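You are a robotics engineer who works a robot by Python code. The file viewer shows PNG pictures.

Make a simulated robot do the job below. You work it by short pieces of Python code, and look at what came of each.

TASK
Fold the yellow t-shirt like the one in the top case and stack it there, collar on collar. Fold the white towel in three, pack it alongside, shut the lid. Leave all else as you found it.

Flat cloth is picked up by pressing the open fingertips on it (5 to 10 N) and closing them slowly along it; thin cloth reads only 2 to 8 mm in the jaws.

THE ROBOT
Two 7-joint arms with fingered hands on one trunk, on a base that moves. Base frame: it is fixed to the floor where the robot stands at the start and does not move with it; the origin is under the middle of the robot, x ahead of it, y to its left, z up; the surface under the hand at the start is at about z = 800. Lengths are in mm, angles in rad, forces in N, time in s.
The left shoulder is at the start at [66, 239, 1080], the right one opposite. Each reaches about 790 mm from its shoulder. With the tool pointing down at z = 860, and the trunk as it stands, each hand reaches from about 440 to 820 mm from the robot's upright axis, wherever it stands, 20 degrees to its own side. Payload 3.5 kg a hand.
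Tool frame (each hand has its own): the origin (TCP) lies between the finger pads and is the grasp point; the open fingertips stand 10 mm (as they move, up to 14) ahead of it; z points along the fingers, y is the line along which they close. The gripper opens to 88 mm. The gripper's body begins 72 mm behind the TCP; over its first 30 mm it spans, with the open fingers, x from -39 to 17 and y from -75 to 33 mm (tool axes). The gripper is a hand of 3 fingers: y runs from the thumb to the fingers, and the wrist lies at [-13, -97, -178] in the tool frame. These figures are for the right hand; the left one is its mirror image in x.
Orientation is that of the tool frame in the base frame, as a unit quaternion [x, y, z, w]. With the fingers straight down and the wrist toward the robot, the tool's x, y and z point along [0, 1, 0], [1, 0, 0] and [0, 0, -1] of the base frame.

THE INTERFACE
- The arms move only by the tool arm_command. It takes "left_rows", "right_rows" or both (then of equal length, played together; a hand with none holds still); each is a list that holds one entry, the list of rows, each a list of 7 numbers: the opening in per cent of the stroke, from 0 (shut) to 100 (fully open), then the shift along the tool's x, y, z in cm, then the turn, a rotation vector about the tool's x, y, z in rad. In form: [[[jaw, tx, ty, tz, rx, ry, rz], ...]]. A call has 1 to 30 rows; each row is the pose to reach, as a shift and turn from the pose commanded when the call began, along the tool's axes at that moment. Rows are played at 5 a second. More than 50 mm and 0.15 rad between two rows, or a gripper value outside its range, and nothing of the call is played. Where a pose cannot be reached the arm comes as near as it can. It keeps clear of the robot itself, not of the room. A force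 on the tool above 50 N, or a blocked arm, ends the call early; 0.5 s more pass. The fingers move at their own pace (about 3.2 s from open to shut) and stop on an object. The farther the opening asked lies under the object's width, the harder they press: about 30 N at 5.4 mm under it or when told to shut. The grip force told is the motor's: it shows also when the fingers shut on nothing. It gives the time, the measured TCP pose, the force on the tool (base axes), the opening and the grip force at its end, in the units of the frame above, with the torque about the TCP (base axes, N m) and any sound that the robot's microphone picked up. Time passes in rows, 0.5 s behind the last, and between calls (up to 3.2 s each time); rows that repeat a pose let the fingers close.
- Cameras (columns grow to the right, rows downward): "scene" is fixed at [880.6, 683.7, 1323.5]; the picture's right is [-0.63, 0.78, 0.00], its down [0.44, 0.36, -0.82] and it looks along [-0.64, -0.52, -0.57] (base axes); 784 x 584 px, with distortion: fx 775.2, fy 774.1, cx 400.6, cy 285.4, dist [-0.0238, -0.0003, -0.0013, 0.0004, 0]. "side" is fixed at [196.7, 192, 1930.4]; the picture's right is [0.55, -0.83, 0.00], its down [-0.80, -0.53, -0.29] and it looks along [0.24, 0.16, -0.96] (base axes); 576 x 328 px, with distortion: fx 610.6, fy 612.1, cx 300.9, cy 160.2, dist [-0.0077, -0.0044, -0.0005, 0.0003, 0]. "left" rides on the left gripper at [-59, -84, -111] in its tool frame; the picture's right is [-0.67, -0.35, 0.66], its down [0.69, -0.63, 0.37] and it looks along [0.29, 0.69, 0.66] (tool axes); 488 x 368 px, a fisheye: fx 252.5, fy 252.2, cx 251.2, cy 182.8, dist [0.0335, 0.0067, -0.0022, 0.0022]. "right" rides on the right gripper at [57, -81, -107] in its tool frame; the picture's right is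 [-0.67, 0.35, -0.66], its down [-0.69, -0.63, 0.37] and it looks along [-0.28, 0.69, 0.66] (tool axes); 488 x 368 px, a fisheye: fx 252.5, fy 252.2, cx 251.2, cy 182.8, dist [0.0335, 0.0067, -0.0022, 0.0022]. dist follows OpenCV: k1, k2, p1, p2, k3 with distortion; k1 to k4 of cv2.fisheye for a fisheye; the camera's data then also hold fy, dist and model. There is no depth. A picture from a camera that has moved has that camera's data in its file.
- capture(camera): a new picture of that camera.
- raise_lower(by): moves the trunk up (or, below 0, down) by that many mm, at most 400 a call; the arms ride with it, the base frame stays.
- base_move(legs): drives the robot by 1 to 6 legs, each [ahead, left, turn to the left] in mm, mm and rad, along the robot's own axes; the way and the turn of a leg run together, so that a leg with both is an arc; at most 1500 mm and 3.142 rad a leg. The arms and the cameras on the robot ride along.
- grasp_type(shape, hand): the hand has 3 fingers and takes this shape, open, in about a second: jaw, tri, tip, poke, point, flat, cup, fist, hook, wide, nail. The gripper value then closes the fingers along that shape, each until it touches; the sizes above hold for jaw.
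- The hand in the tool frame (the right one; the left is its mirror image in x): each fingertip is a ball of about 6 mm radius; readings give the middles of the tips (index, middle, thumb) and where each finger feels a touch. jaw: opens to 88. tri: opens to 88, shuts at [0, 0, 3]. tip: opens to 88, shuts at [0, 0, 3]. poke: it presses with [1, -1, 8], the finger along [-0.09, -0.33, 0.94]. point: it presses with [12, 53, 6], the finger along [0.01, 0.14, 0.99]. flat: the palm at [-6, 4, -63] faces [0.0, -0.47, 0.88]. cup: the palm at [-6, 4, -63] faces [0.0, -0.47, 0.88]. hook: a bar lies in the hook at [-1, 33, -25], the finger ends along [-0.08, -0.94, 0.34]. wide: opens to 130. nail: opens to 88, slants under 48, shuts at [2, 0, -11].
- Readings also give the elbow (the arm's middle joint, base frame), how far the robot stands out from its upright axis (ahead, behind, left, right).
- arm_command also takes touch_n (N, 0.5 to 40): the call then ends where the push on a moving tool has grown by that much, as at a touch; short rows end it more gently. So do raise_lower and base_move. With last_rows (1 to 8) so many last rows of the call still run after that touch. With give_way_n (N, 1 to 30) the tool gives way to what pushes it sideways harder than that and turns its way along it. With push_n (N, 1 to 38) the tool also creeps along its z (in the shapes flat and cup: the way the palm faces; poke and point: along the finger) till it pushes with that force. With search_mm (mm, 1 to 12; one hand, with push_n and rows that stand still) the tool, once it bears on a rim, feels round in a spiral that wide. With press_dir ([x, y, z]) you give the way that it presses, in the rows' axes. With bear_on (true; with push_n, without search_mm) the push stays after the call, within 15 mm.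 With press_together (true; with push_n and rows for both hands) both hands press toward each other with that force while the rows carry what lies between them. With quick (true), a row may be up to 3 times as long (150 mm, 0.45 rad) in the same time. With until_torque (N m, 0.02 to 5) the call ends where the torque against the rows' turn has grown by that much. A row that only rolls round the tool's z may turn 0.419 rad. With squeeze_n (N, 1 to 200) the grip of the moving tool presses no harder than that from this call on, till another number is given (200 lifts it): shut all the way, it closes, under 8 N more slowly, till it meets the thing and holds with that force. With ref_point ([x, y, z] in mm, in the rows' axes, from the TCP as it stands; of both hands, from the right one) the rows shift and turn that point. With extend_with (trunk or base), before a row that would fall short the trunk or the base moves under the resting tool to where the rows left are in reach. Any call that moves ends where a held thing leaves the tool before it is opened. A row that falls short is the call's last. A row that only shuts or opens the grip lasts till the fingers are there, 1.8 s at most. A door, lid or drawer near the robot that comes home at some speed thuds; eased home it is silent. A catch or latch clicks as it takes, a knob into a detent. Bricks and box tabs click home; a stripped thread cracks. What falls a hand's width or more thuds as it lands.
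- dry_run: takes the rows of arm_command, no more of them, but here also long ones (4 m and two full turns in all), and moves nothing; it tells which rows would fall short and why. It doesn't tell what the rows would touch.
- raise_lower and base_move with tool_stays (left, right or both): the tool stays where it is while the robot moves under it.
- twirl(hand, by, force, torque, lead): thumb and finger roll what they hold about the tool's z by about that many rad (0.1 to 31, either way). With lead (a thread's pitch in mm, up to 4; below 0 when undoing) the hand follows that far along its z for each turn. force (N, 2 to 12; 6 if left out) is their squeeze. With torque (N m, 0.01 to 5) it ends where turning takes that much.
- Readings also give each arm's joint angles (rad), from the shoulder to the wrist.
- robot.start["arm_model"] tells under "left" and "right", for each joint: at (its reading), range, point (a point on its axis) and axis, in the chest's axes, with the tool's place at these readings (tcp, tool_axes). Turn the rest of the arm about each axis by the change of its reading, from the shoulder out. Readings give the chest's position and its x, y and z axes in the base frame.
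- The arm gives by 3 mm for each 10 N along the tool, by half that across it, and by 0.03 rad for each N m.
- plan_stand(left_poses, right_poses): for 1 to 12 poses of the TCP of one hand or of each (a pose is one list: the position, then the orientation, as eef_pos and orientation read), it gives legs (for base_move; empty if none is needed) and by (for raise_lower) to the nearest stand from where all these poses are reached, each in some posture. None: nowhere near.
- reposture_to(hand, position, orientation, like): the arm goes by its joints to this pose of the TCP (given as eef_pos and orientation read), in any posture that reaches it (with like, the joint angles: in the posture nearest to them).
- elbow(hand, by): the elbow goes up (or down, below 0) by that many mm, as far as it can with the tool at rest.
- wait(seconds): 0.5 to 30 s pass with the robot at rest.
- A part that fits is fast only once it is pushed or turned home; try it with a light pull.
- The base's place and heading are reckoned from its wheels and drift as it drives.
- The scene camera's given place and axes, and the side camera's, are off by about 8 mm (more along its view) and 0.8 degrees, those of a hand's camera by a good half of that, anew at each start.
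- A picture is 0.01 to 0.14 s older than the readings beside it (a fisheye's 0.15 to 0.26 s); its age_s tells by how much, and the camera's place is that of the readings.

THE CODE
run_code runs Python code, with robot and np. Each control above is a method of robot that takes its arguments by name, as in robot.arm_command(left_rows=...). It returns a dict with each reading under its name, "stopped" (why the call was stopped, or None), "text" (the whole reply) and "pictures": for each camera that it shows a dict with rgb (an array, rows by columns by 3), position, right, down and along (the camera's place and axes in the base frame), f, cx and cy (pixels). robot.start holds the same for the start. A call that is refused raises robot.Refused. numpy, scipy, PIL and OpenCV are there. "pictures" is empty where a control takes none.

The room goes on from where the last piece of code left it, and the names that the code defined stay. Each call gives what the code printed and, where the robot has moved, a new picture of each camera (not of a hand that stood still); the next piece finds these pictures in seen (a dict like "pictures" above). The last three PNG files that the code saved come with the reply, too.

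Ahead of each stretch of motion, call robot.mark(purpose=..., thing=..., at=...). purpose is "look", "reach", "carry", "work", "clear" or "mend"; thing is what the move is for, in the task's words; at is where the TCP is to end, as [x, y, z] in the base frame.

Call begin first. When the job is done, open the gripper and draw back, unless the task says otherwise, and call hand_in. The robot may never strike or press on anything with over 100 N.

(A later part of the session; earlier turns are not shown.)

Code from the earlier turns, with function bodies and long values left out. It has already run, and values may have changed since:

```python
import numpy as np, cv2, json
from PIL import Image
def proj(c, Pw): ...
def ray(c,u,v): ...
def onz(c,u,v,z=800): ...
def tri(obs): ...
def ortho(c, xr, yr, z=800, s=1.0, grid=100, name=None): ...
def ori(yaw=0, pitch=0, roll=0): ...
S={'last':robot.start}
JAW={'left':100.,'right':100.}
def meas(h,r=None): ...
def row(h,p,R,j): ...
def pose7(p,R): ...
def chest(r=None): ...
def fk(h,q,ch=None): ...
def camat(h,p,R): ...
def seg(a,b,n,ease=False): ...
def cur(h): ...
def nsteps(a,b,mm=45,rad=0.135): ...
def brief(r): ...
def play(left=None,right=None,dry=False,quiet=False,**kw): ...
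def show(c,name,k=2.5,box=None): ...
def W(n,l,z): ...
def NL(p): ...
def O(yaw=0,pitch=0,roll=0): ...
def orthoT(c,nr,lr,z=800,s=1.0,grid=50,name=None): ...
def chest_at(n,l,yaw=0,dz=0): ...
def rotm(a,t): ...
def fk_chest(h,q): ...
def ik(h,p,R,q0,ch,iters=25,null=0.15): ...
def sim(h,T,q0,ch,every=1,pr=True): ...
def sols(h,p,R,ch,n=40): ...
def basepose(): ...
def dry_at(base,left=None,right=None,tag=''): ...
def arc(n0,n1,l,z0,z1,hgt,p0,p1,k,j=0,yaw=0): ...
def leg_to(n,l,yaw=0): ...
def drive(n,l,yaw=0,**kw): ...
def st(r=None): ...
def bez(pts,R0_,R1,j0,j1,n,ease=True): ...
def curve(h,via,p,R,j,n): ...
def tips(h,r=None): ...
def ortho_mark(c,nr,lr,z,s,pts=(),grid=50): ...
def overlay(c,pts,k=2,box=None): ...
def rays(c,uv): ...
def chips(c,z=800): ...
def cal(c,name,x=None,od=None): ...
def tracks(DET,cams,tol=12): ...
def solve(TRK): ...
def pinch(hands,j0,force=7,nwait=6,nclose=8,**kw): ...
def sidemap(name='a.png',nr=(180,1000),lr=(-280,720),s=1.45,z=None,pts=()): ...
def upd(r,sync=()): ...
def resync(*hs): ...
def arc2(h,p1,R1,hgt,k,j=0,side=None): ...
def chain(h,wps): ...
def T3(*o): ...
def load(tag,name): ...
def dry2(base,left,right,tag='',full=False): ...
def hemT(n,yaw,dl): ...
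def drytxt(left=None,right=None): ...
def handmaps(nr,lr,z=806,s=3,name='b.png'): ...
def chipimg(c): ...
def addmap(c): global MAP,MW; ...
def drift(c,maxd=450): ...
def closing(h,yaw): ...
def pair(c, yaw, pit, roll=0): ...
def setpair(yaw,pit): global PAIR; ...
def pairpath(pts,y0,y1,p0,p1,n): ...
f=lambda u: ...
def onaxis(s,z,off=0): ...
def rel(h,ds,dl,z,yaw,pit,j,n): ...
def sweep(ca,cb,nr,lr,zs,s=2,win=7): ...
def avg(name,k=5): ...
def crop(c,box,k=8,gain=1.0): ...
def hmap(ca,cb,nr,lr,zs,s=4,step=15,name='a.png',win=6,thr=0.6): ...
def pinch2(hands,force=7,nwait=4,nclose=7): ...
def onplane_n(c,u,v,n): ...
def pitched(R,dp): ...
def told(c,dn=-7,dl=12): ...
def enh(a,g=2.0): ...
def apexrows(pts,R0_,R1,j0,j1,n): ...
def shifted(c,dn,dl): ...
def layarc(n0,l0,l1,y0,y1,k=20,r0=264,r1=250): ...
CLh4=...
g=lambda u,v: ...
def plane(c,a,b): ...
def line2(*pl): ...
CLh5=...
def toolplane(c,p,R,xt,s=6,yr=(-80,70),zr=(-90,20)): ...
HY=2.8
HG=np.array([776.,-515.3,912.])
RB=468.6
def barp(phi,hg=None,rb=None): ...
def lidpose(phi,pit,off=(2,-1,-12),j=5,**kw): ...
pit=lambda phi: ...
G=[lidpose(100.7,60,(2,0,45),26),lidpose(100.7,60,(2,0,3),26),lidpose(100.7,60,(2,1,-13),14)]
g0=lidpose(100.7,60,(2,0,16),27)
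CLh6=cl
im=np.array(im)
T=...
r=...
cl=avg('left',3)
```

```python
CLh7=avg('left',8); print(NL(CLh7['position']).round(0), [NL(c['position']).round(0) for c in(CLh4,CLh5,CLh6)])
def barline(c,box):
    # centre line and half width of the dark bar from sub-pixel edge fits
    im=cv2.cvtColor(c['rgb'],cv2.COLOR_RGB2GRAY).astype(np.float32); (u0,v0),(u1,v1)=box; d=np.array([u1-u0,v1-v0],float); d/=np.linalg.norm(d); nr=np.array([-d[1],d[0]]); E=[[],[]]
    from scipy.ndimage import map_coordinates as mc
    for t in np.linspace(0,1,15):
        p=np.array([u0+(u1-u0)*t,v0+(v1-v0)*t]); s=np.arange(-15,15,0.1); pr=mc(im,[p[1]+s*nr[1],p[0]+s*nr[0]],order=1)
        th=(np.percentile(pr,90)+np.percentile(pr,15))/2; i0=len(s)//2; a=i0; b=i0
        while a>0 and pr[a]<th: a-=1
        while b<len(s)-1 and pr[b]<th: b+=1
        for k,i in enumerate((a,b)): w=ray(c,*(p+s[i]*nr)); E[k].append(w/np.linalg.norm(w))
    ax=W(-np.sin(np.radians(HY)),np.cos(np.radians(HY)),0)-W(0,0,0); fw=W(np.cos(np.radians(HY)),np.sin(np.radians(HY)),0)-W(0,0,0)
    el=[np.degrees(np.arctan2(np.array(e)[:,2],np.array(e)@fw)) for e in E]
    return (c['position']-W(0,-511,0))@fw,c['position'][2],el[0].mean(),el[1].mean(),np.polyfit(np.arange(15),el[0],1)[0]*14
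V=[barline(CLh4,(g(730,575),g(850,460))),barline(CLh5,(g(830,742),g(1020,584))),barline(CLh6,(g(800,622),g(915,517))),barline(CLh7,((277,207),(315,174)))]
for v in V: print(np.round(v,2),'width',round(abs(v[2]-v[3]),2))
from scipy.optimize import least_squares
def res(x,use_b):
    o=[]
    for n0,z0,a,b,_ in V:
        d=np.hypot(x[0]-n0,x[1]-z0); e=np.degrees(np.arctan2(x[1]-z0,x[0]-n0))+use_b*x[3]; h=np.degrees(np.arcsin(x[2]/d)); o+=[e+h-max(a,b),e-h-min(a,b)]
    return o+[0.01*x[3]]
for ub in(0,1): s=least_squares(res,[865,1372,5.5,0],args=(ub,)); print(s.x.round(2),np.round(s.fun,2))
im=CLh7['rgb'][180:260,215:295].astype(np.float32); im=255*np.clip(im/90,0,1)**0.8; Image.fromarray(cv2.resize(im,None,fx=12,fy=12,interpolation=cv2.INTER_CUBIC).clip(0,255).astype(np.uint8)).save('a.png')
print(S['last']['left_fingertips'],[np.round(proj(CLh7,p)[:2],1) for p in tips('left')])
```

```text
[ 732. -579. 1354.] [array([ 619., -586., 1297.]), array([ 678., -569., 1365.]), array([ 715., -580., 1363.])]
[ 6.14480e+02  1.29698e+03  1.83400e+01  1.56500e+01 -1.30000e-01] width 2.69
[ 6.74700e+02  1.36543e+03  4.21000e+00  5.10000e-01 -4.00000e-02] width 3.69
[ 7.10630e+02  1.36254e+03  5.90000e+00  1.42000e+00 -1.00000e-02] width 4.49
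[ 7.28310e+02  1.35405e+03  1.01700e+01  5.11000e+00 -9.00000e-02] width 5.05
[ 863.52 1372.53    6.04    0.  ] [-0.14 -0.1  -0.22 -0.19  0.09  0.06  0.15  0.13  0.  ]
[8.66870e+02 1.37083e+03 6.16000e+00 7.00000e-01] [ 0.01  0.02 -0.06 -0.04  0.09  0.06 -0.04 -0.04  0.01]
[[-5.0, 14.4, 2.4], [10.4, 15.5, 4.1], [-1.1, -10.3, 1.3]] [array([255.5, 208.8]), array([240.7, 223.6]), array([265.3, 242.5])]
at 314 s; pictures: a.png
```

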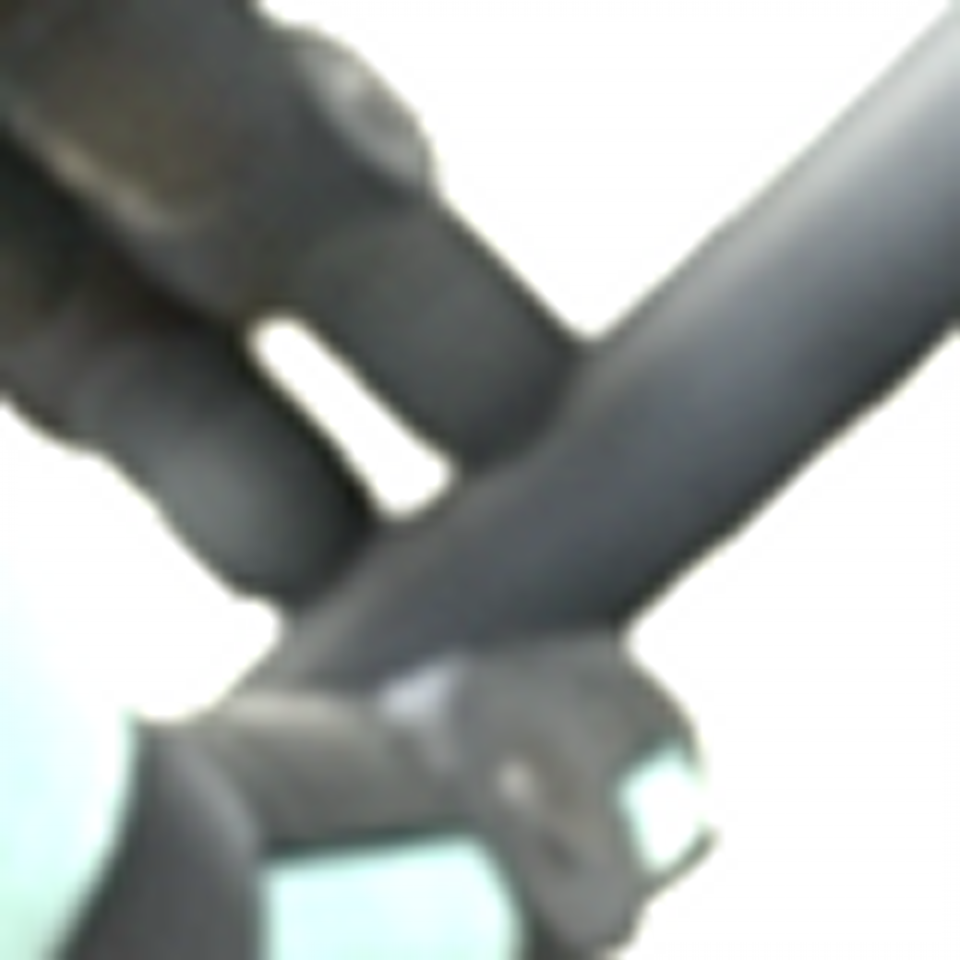

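```python
def overlay(c,P,box,k=8):
    im=c['rgb'][box[1]:box[3],box[0]:box[2]].astype(np.float32); im=(255*(im/255)**0.6); im=cv2.resize(im,None,fx=k,fy=k,interpolation=cv2.INTER_CUBIC).clip(0,255).astype(np.uint8).copy()
    for p in P:
        u,v,_=proj(c,p); rr=6/np.linalg.norm(p-c['position'])*c['f']*k
        cv2.circle(im,(int((u-box[0]+.5)*k),int((v-box[1]+.5)*k)),int(rr),(255,0,0),1)
    return im
p4=W(750.2,-518.8,1329.3); R4=O(3.5,66)
P=[p4+R4.apply(x) for x in([-5,33,3],[9,33,3],[0,-33,3])]
Image.fromarray(np.hstack([overlay(CLh4,P,(200,160,310,310),7),overlay(CLh7,tips('left'),(200,160,310,310),7)])).save('a.png')
p,R=meas('left'); print(R.inv().apply(CLh7['position']-p).round(1))
```

```text
[ -59.4  -84.2 -110.3]
at 314 s; pictures: a.png
```

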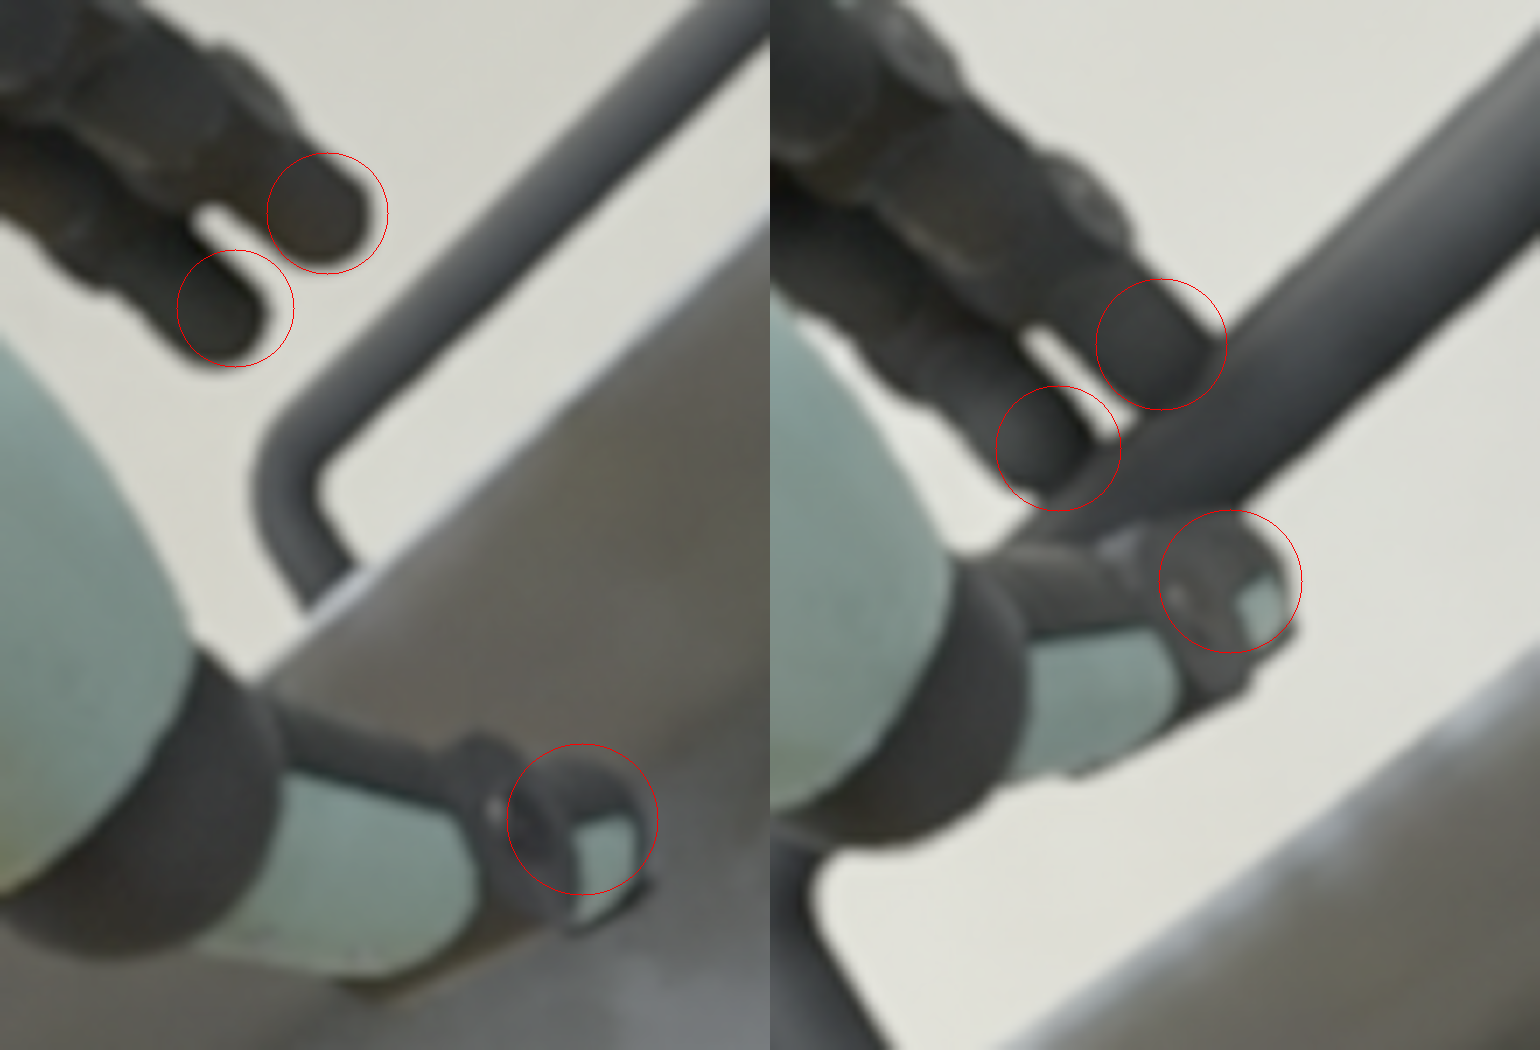

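```python
RB=471.1; PH0=101.8; print(NL(barp(PH0)).round(1))
T=[lidpose(PH0,60,(2,1,3),26)]*2+[lidpose(PH0,60,(2,1,-2),26),lidpose(PH0,60,(2,1,-8),25),lidpose(PH0,60,(2,1,-13),20),lidpose(PH0,60,(2,1,-13),12)]
r=play(T,None,quiet=True,touch_n=9); st()
if not r['stopped']:
    r=play([lidpose(PH0,60,(2,1,-13),5)]*3,None,quiet=True); st()
print(S['last']['left_fingertips'])
cl=avg('left',4); Image.fromarray(overlay(cl,tips('left'),(180,150,330,290),7)).save('a.png')
```

```text
[ 872.2 -510.6 1373.1]
t 316.4 stopped None
  left NL [ 888.5 -511.4 1360.2] cmd [ 888.5 -511.4 1360.2] F [5.8, 4.6, -3.0] open 10.4 grip 13.1 q [1.99, 1.36, -1.05, 0.82, 0.84, -0.77, 0.85] elb [ 453. -436. 1209.]
  right NL [  222.  -1191.4  1065.9] cmd [  219.8 -1193.2  1065.5] F [-1.7, -1.1, -1.5] open 28.0 grip 0.1 q [2.62, 1.73, -2.02, 2.43, -2.6, 1.95, -2.06] elb [ -111. -1199.  1229.]
   left_touch [[-5.0, 13.5, -10.4], [7.8, 7.3, -5.8], [-1.6, 3.4, -5.3]]
t 317.5 stopped None
  left NL [ 883.  -510.6 1364.8] cmd [ 883.1 -512.1 1365.8] F [4.5, 2.1, -10.6] open 5.2 grip 11.4 q [1.98, 1.38, -1.04, 0.86, 0.82, -0.79, 0.88] elb [ 451. -430. 1209.]
  right NL [  221.5 -1190.5  1066.7] cmd [  219.8 -1193.2  1065.5] F [-1.5, -1.5, -1.1] open 28.0 grip 0.1 q [2.62, 1.73, -2.01, 2.43, -2.61, 1.96, -2.06] elb [ -112. -1199.  1229.]
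   left_mean force [4.2, 2.59, -11.68]
   left_touch [[-5.7, 6.1, -3.9], [8.0, 6.4, -4.6], [-0.5, -0.4, -5.0]]
   right_mean force [-1.62, -1.56, -1.09]
[[-5.7, 6.3, 1.5], [9.2, 4.0, 0.0], [-0.7, -1.7, 0.3]]
at 317 s; pictures: scene, left, side, a.png
```

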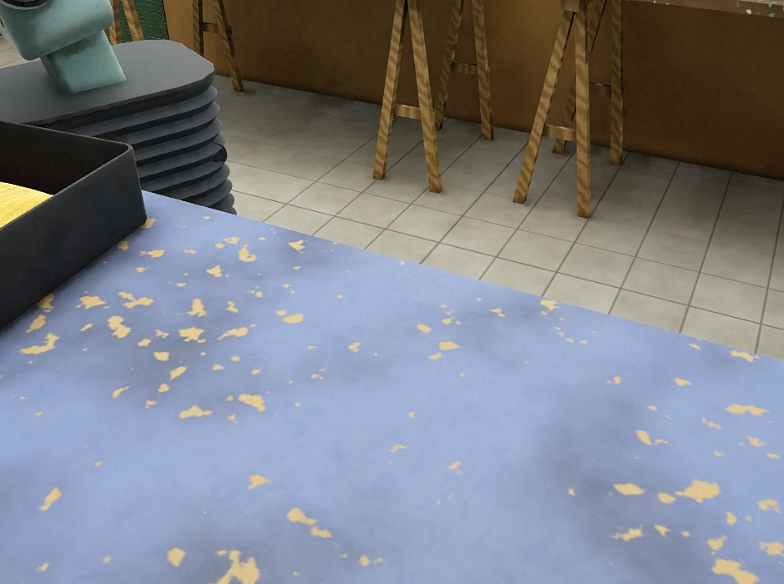

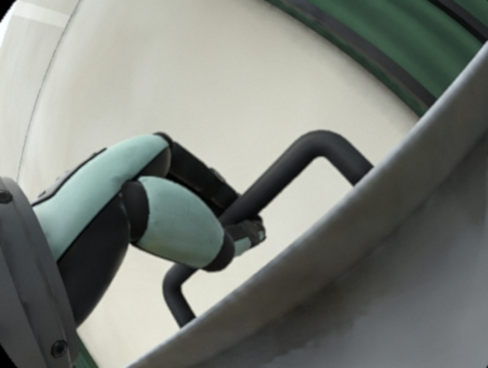

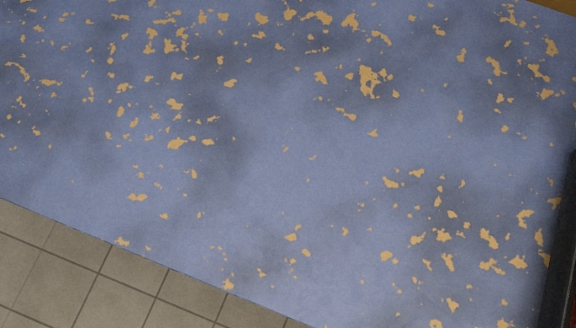

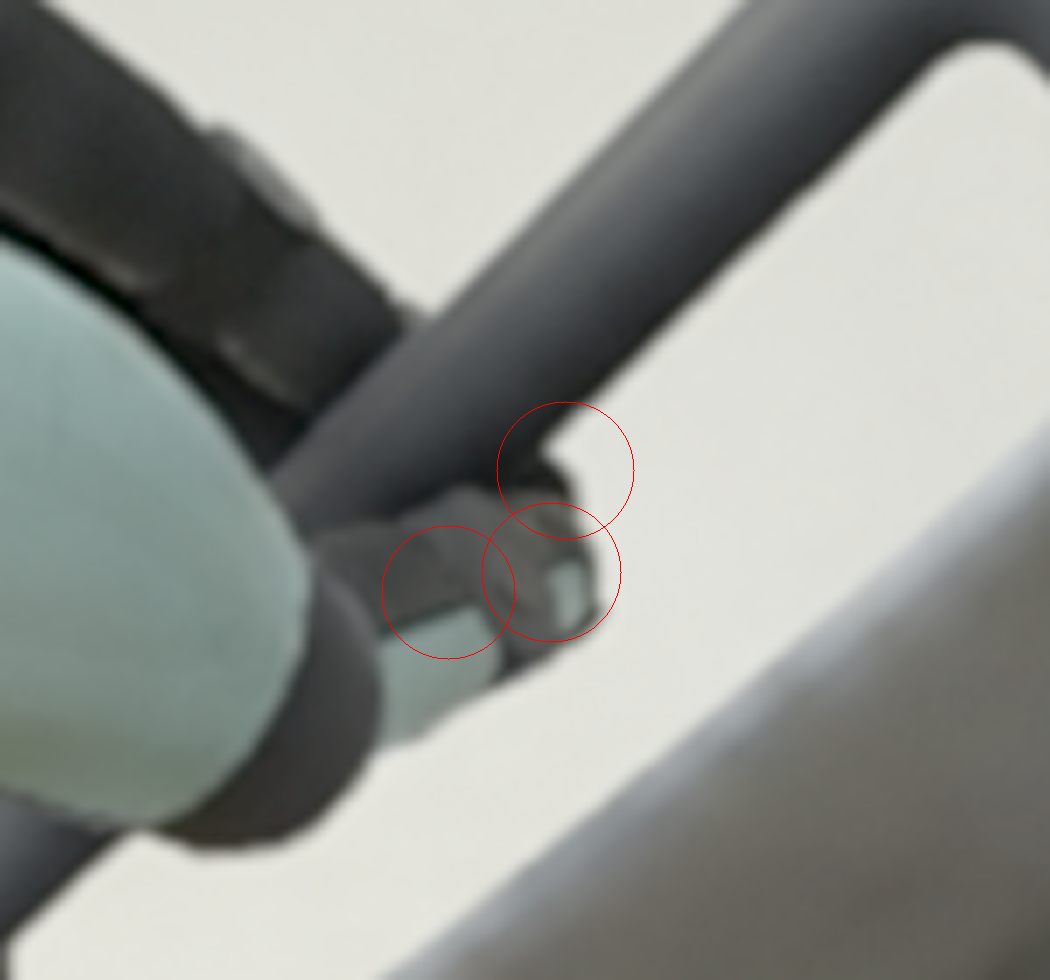

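```python
RB=472.7; OFF=(2,6.5,-12.5)
def arcrows(f0,f1,n,j=6,**kw):
    t=np.arange(1,n+1)/n; t=0.6*t+0.4*(0.5-0.5*np.cos(np.pi*t)); return [lidpose(f,pit(f),OFF,j,**kw) for f in f0+(f1-f0)*t]
def frep(phi):
    F=np.array(S['last']['left_wrist_force']); Fn=NL(F)-NL(np.zeros(3)); rad=np.array([-np.cos(np.radians(phi)),0,np.sin(np.radians(phi))]); tan=np.array([np.sin(np.radians(phi)),0,np.cos(np.radians(phi))])
    print('phi',phi,'F nlz',Fn.round(1),'radial',round(float(Fn@rad),1),'opening dir',round(float(Fn@tan),1),'touch',S['last'].get('left_touch'),S['last']['left_fingertips'],[l for l in S['last']['text'].split('\n') if 'sound' in l or 'heard' in l])
T=[lidpose(102.1,60,OFF,6)]+arcrows(102.1,84,9)
print(NL(T[0][0]).round(1),drytxt(T,None))
robot.mark(purpose='work',thing='lid',at=list(map(float,lidpose(1.7,75,OFF)[0])))
r=play(T,None,quiet=True); st(); frep(84)
```

```text
[ 882.6 -512.1 1362.3] every row is in reach
t 320.0 stopped None
  left NL [ 730.2 -519.7 1372.3] cmd [ 734.8 -519.3 1370.5] F [3.1, 3.8, 2.7] open 6.0 grip 0.2 q [1.87, 1.77, -0.92, 1.68, 0.94, -1.29, 1.34] elb [ 389. -331. 1198.]
  right NL [  219.8 -1191.6  1066.2] cmd [  219.8 -1193.2  1065.5] F [-1.2, -1.8, -1.1] open 28.0 grip 0.0 q [2.62, 1.73, -2.02, 2.43, -2.6, 1.95, -2.06] elb [ -111. -1199.  1229.]
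   left_touch [[-5.2, 11.6, -8.1], None, None]
phi 84 F nlz [3.8 3.1 2.7] radial 2.3 opening dir 4.1 touch [[-5.2, 11.6, -8.1], None, None] [[-5.6, 9.3, 3.5], [9.2, 8.6, 3.3], [0.5, -9.0, 2.9]] []
at 320 s; pictures: scene, left, side
```

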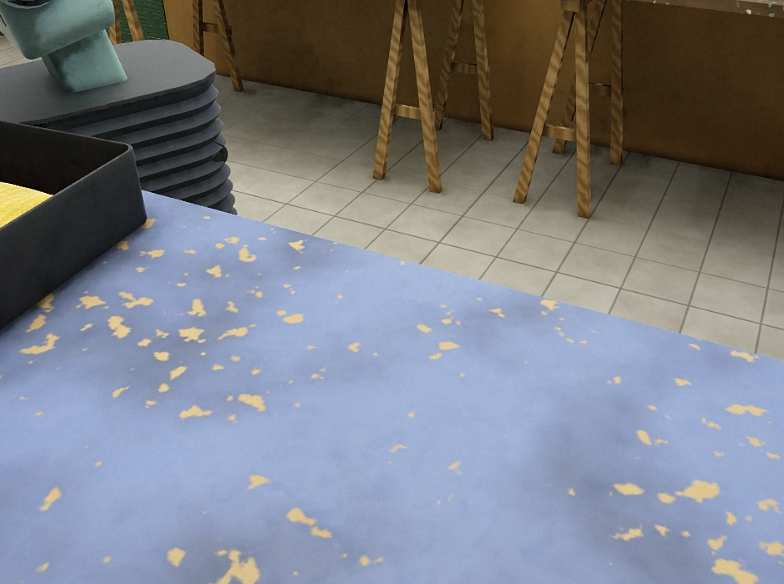

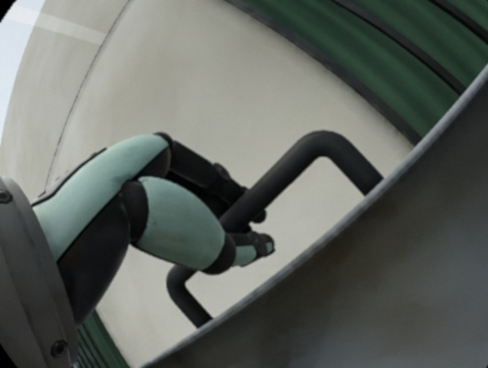

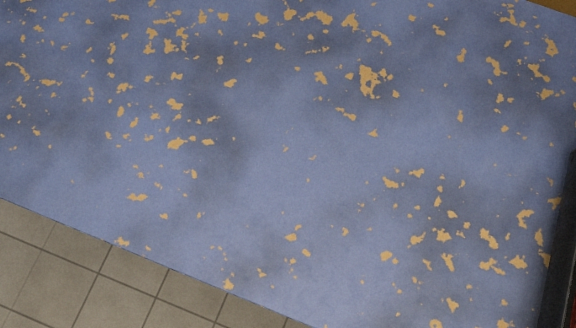

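```python
T=arcrows(84,62,11); t=drytxt(T,None); print(t)
if 'short' not in t:
    r=play(T,None,quiet=True); st(); frep(62)
    cl=avg('left',4); show(cl,'a.png',2.4); CLh8=cl
```

```text
every row is in reach
t 322.7 stopped None
  left NL [ 559.2 -528.1 1318.7] cmd [ 563.  -527.7 1318.2] F [1.1, 2.7, -1.8] open 5.8 grip 0.1 q [1.96, 2.13, -0.89, 2.4, 1.22, -1.7, 1.77] elb [ 300. -268. 1189.]
  right NL [  219.9 -1191.8  1066.2] cmd [  219.8 -1193.2  1065.5] F [-1.3, -2.1, -1.0] open 28.0 grip 0.2 q [2.61, 1.72, -2.02, 2.42, -2.6, 1.94, -2.05] elb [ -110. -1199.  1230.]
phi 62 F nlz [ 1.6  2.4 -1.8] radial -2.4 opening dir 0.6 touch None [[-5.5, 8.2, 2.5], [9.2, 8.6, 3.3], [0.5, -9.0, 2.9]] []
at 323 s; pictures: scene, left, side, a.png
```

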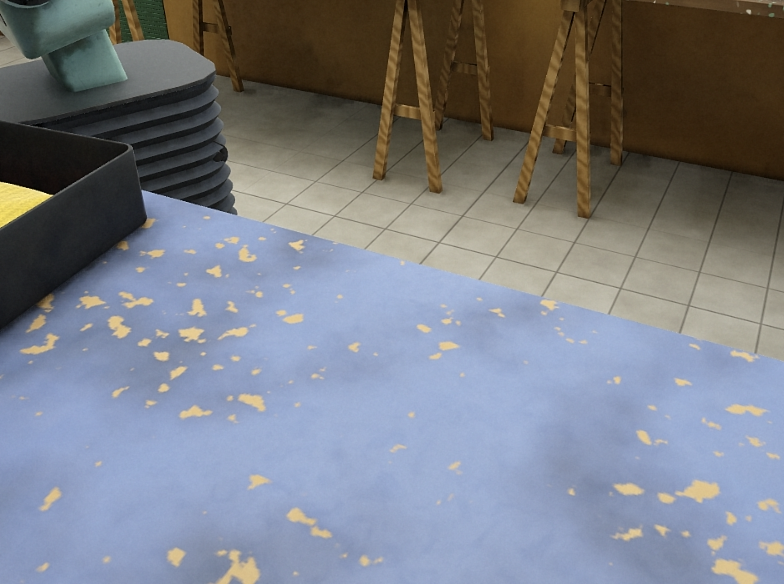

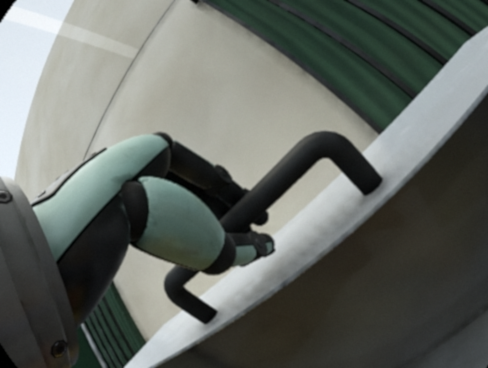

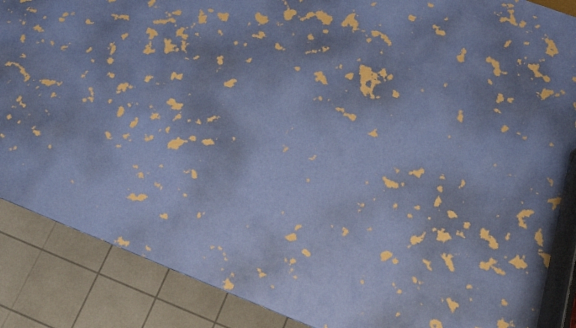

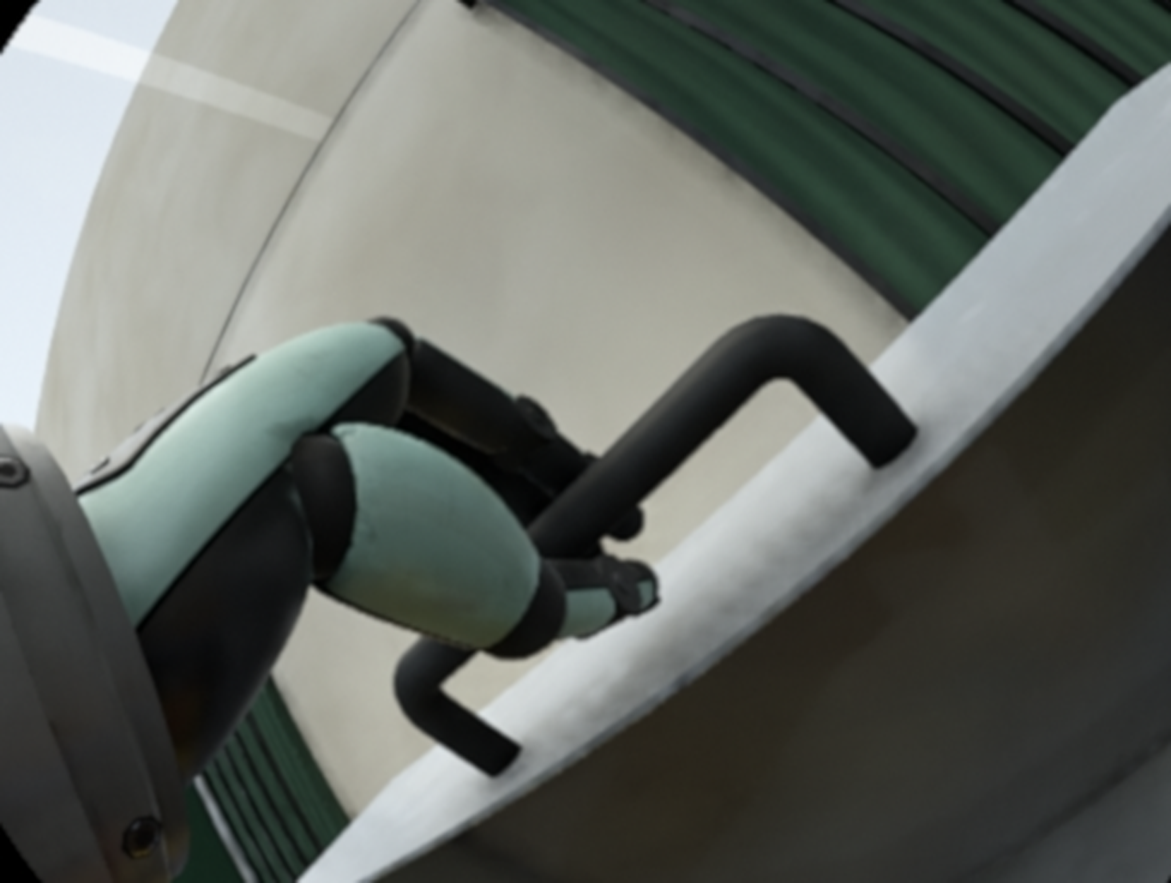

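```python
dry2((-325,-690,-30),[lidpose(f,pit(f),OFF,6) for f in np.linspace(62,1,16)],None)
r=drive(-325,-690,-29.7,tool_stays='left'); st(); frep(62)
cl=avg('left',4); show(cl,'a.png',2.4); CLh9=cl
```

```text
(-325, -690, -30) every row is in reach
base [-325. -692.    0.] -30.2 stopped None
t 329.7 stopped None
  left NL [ 558.6 -532.4 1318.6] cmd [ 558.6 -532.4 1318.6] F [2.4, 3.7, -2.0] open 6.4 grip 0.1 q [1.82, 1.53, -1.12, 1.18, 0.54, -0.8, 1.36] elb [ 129. -395. 1184.]
  right NL [  -96.1 -1196.7  1066.3] cmd [  -96.2 -1202.5  1065.5] F [-2.1, -1.6, 0.0] open 28.0 grip 0.0 q [2.62, 1.73, -2.02, 2.43, -2.6, 1.95, -2.06] elb [ -428. -1202.  1230.]
phi 62 F nlz [ 3.1  3.1 -2. ] radial -3.2 opening dir 1.8 touch None [[-5.5, 8.2, 2.5], [9.2, 8.6, 3.3], [0.5, -9.0, 2.9]] []
at 330 s; pictures: scene, right, left, side, a.png
```

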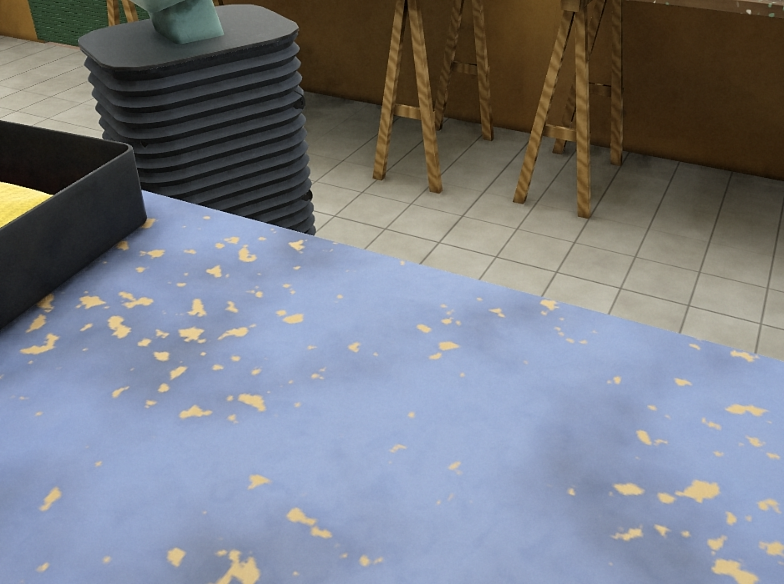

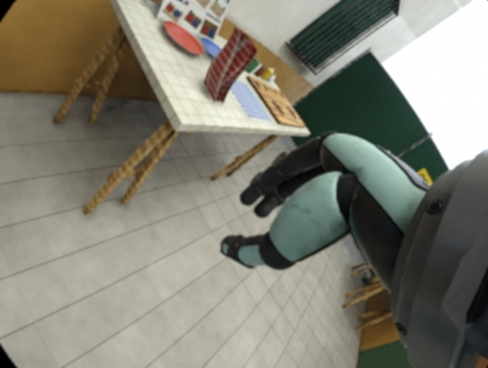

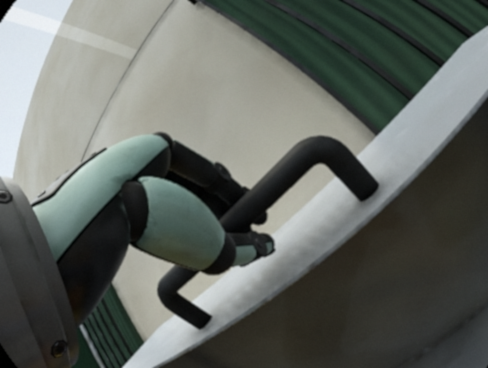

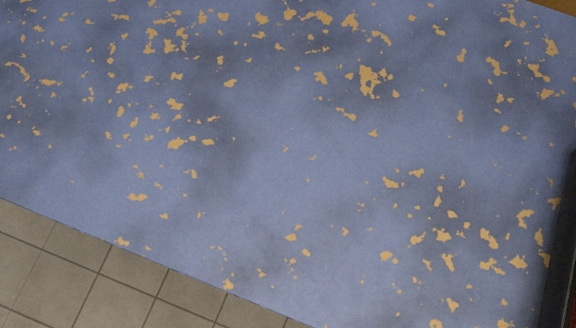

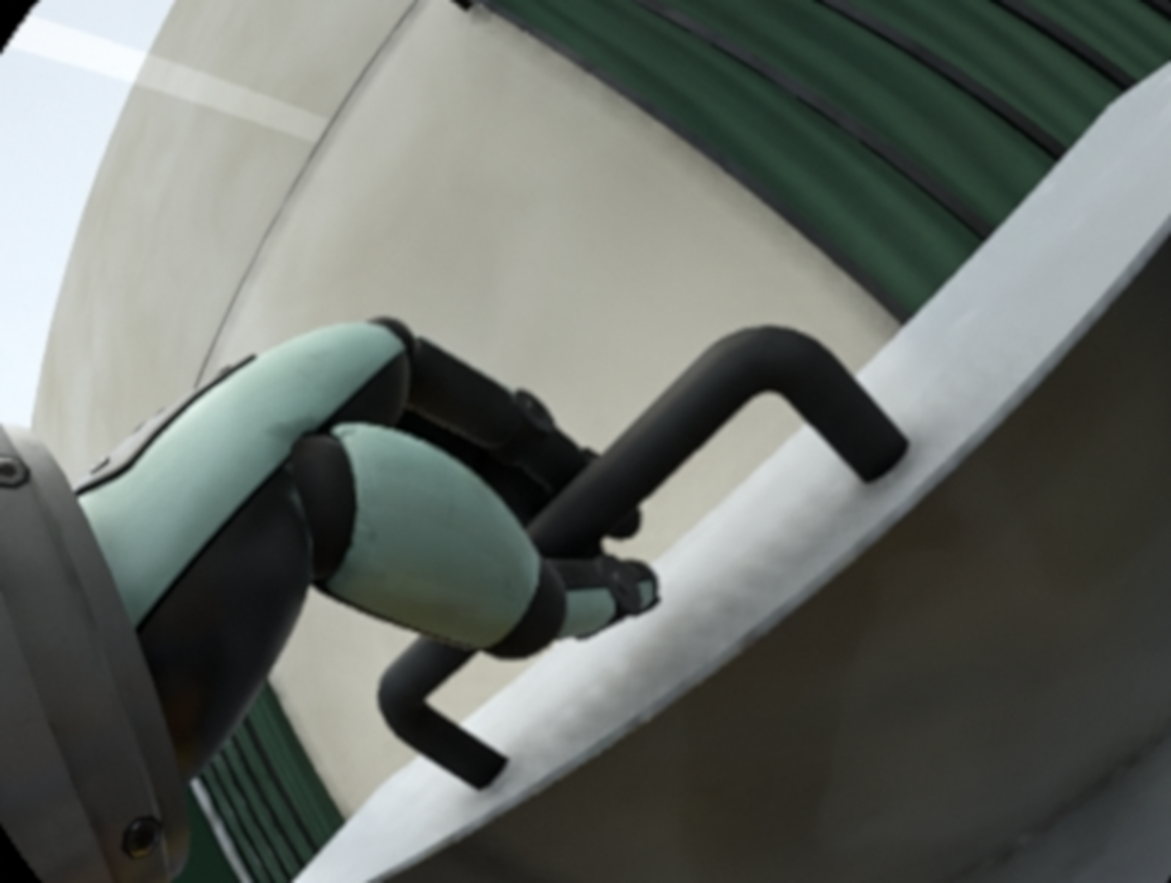

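```python
HG=np.array([773.,-518.,912.]); JAW['left']=6
T=arcrows(61.8,20,18); t=drytxt(T,None); print(t)
if 'short' not in t:
    r=play(T,None,quiet=True); st(); frep(20)
    cl=avg('left',4); show(cl,'a.png',2.4); CLh10=cl
```

```text
every row is in reach
t 333.8 stopped None
  left NL [ 340.2 -541.3 1061.9] cmd [ 339.3 -541.2 1063.6] F [3.8, 4.6, -5.9] open 5.0 grip 0.1 q [1.19, 1.93, -1.35, 2.41, 0.18, -1.92, 2.72] elb [  51. -300. 1167.]
  right NL [  -95.1 -1196.4  1066.2] cmd [  -95.1 -1196.4  1066.2] F [-2.5, -2.3, 0.2] open 28.0 grip 0.3 q [2.62, 1.73, -2.02, 2.43, -2.6, 1.95, -2.06] elb [ -427. -1202.  1230.]
   left_touch [None, None, [0.3, -10.6, -10.0]]
phi 20 F nlz [ 4.7  3.7 -5.9] radial -6.4 opening dir -3.9 touch [None, None, [0.3, -10.6, -10.0]] [[-4.6, 9.0, 3.3], [9.2, 8.6, 3.3], [0.5, -9.0, 2.9]] []
at 334 s; pictures: scene, left, side, a.png
```

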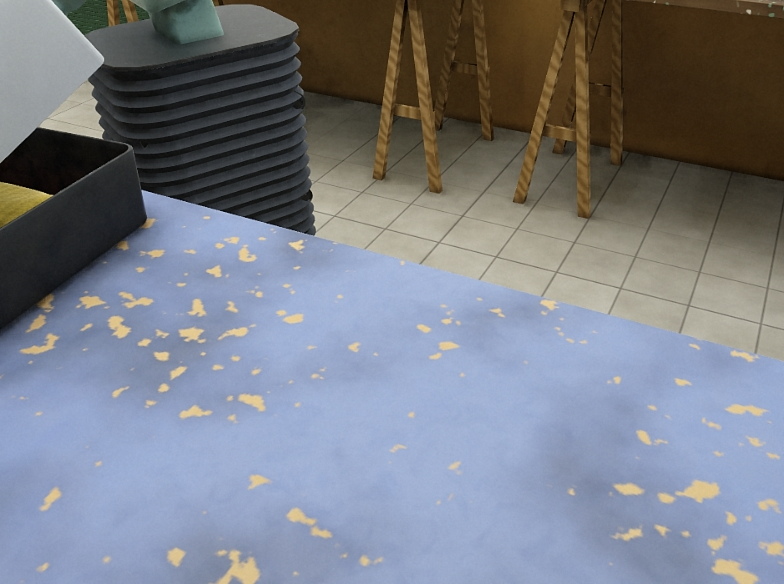

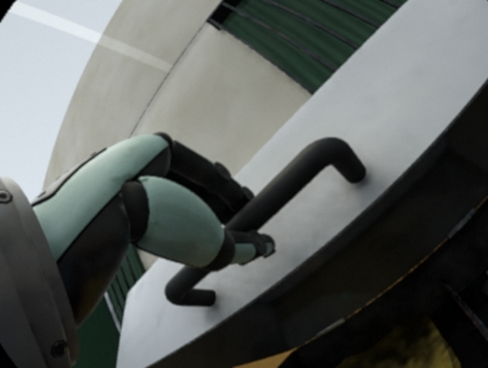

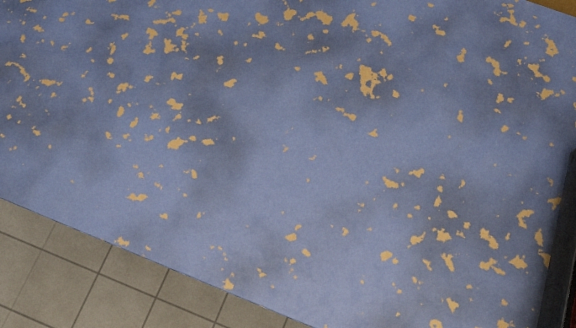

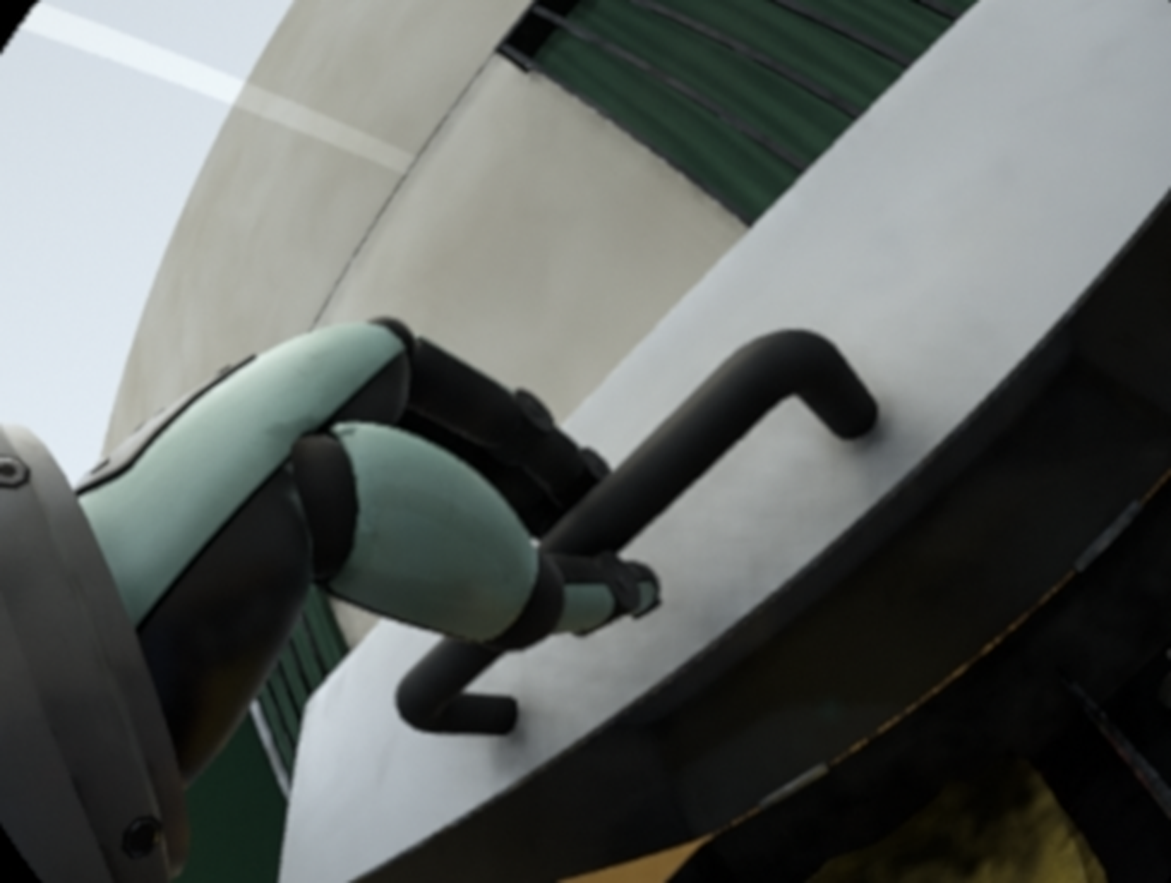

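```python
T1=arcrows(20,5.5,8); T2=[lidpose(f,pit(max(f,0)),OFF,6) for f in np.arange(5.0,-0.3,-0.4)]
t=drytxt(T1+T2,None); print(t)
if 'short' not in t:
    r=play(T1,None,quiet=True); st(); frep(5.5)
    if not r['stopped']:
        r=play(T2,None,quiet=True,touch_n=14); st(); frep(1); print(r['text'][-500:])
    cl=avg('left',4); show(cl,'a.png',2.4); sc=avg('scene',4); show(sc,'b.png',4,(0,40,260,350))
```

```text
every row is in reach
t 335.8 stopped None
  left NL [ 315.1 -542.9  945.6] cmd [ 313.4 -542.5  947.6] F [2.8, 4.5, -6.1] open 5.6 grip 0.1 q [0.89, 1.65, -1.43, 2.3, 0.09, -2.34, 3.04] elb [  93. -320. 1089.]
  right NL [  -95.2 -1196.3  1066.3] cmd [  -95.1 -1196.4  1066.2] F [-2.6, -2.2, 0.0] open 28.0 grip 0.1 q [2.62, 1.73, -2.01, 2.43, -2.6, 1.95, -2.06] elb [ -428. -1202.  1228.]
   left_touch [None, None, [-0.3, -10.3, -7.6]]
phi 5.5 F nlz [ 3.7  3.8 -6.1] radial -4.3 opening dir -5.7 touch [None, None, [-0.3, -10.3, -7.6]] [[-4.6, 9.0, 3.3], [9.2, 8.6, 3.3], [-0.4, -10.2, 3.4]] []
t 338.6 stopped stopped in row 12 (left hand): the force on the tool changed by as much as was asked; the commanded pose now lies on the row's line, as far along as the tool got
  left NL [ 312.1 -544.   922.9] cmd [ 312.1 -544.   922.9] F [6.9, 5.2, 9.8] open 6.0 grip 0.2 q [0.62, 1.54, -1.16, 2.22, -0.06, -2.28, 2.96] elb [  85. -313. 1050.]
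  right NL [  -96.7 -1197.3  1065.9] cmd [  -95.1 -1196.4  1066.2] F [-2.0, -2.0, 0.7] open 28.0 grip 0.0 q [2.61, 1.72, -2.02, 2.42, -2.6, 1.94, -2.05] elb [ -427. -1202.  1230.]
   left_touch [[-6.4, 16.6, -9.3], [8.7, 12.6, -6.4], None]
phi 1 F nlz [7.8 3.6 9.8] radial -7.7 opening dir 9.9 touch [[-6.4, 16.6, -9.3], [8.7, 12.6, -6.4], None] [[-5.0, 12.3, 4.6], [9.1, 7.7, 2.8], [0.2, -10.9, 1.8]] []
 joints allow a turn about the tool's z of: [1.92, -2.443]
trunk travel left (down, up): [-162.0, 292.0]
robot x, y, heading: [-171.8, -745.0, -0.314]
stands out: [500.0, 250.0, 600.0, 570.0]
chest position: [-134.1, -754.9, 1080.7]
chest axes: [[0.9266, -0.301, -0.2253], [0.3091, 0.951, 0.0004], [0.2142, -0.07, 0.9743]]
stops so far: 1
stopped in row 12 (left hand): the force on the tool changed by as much as was asked; the commanded pose now lies on the row's line, as far along as the tool got
at 339 s; pictures: scene, left, side, a.png, b.png
```

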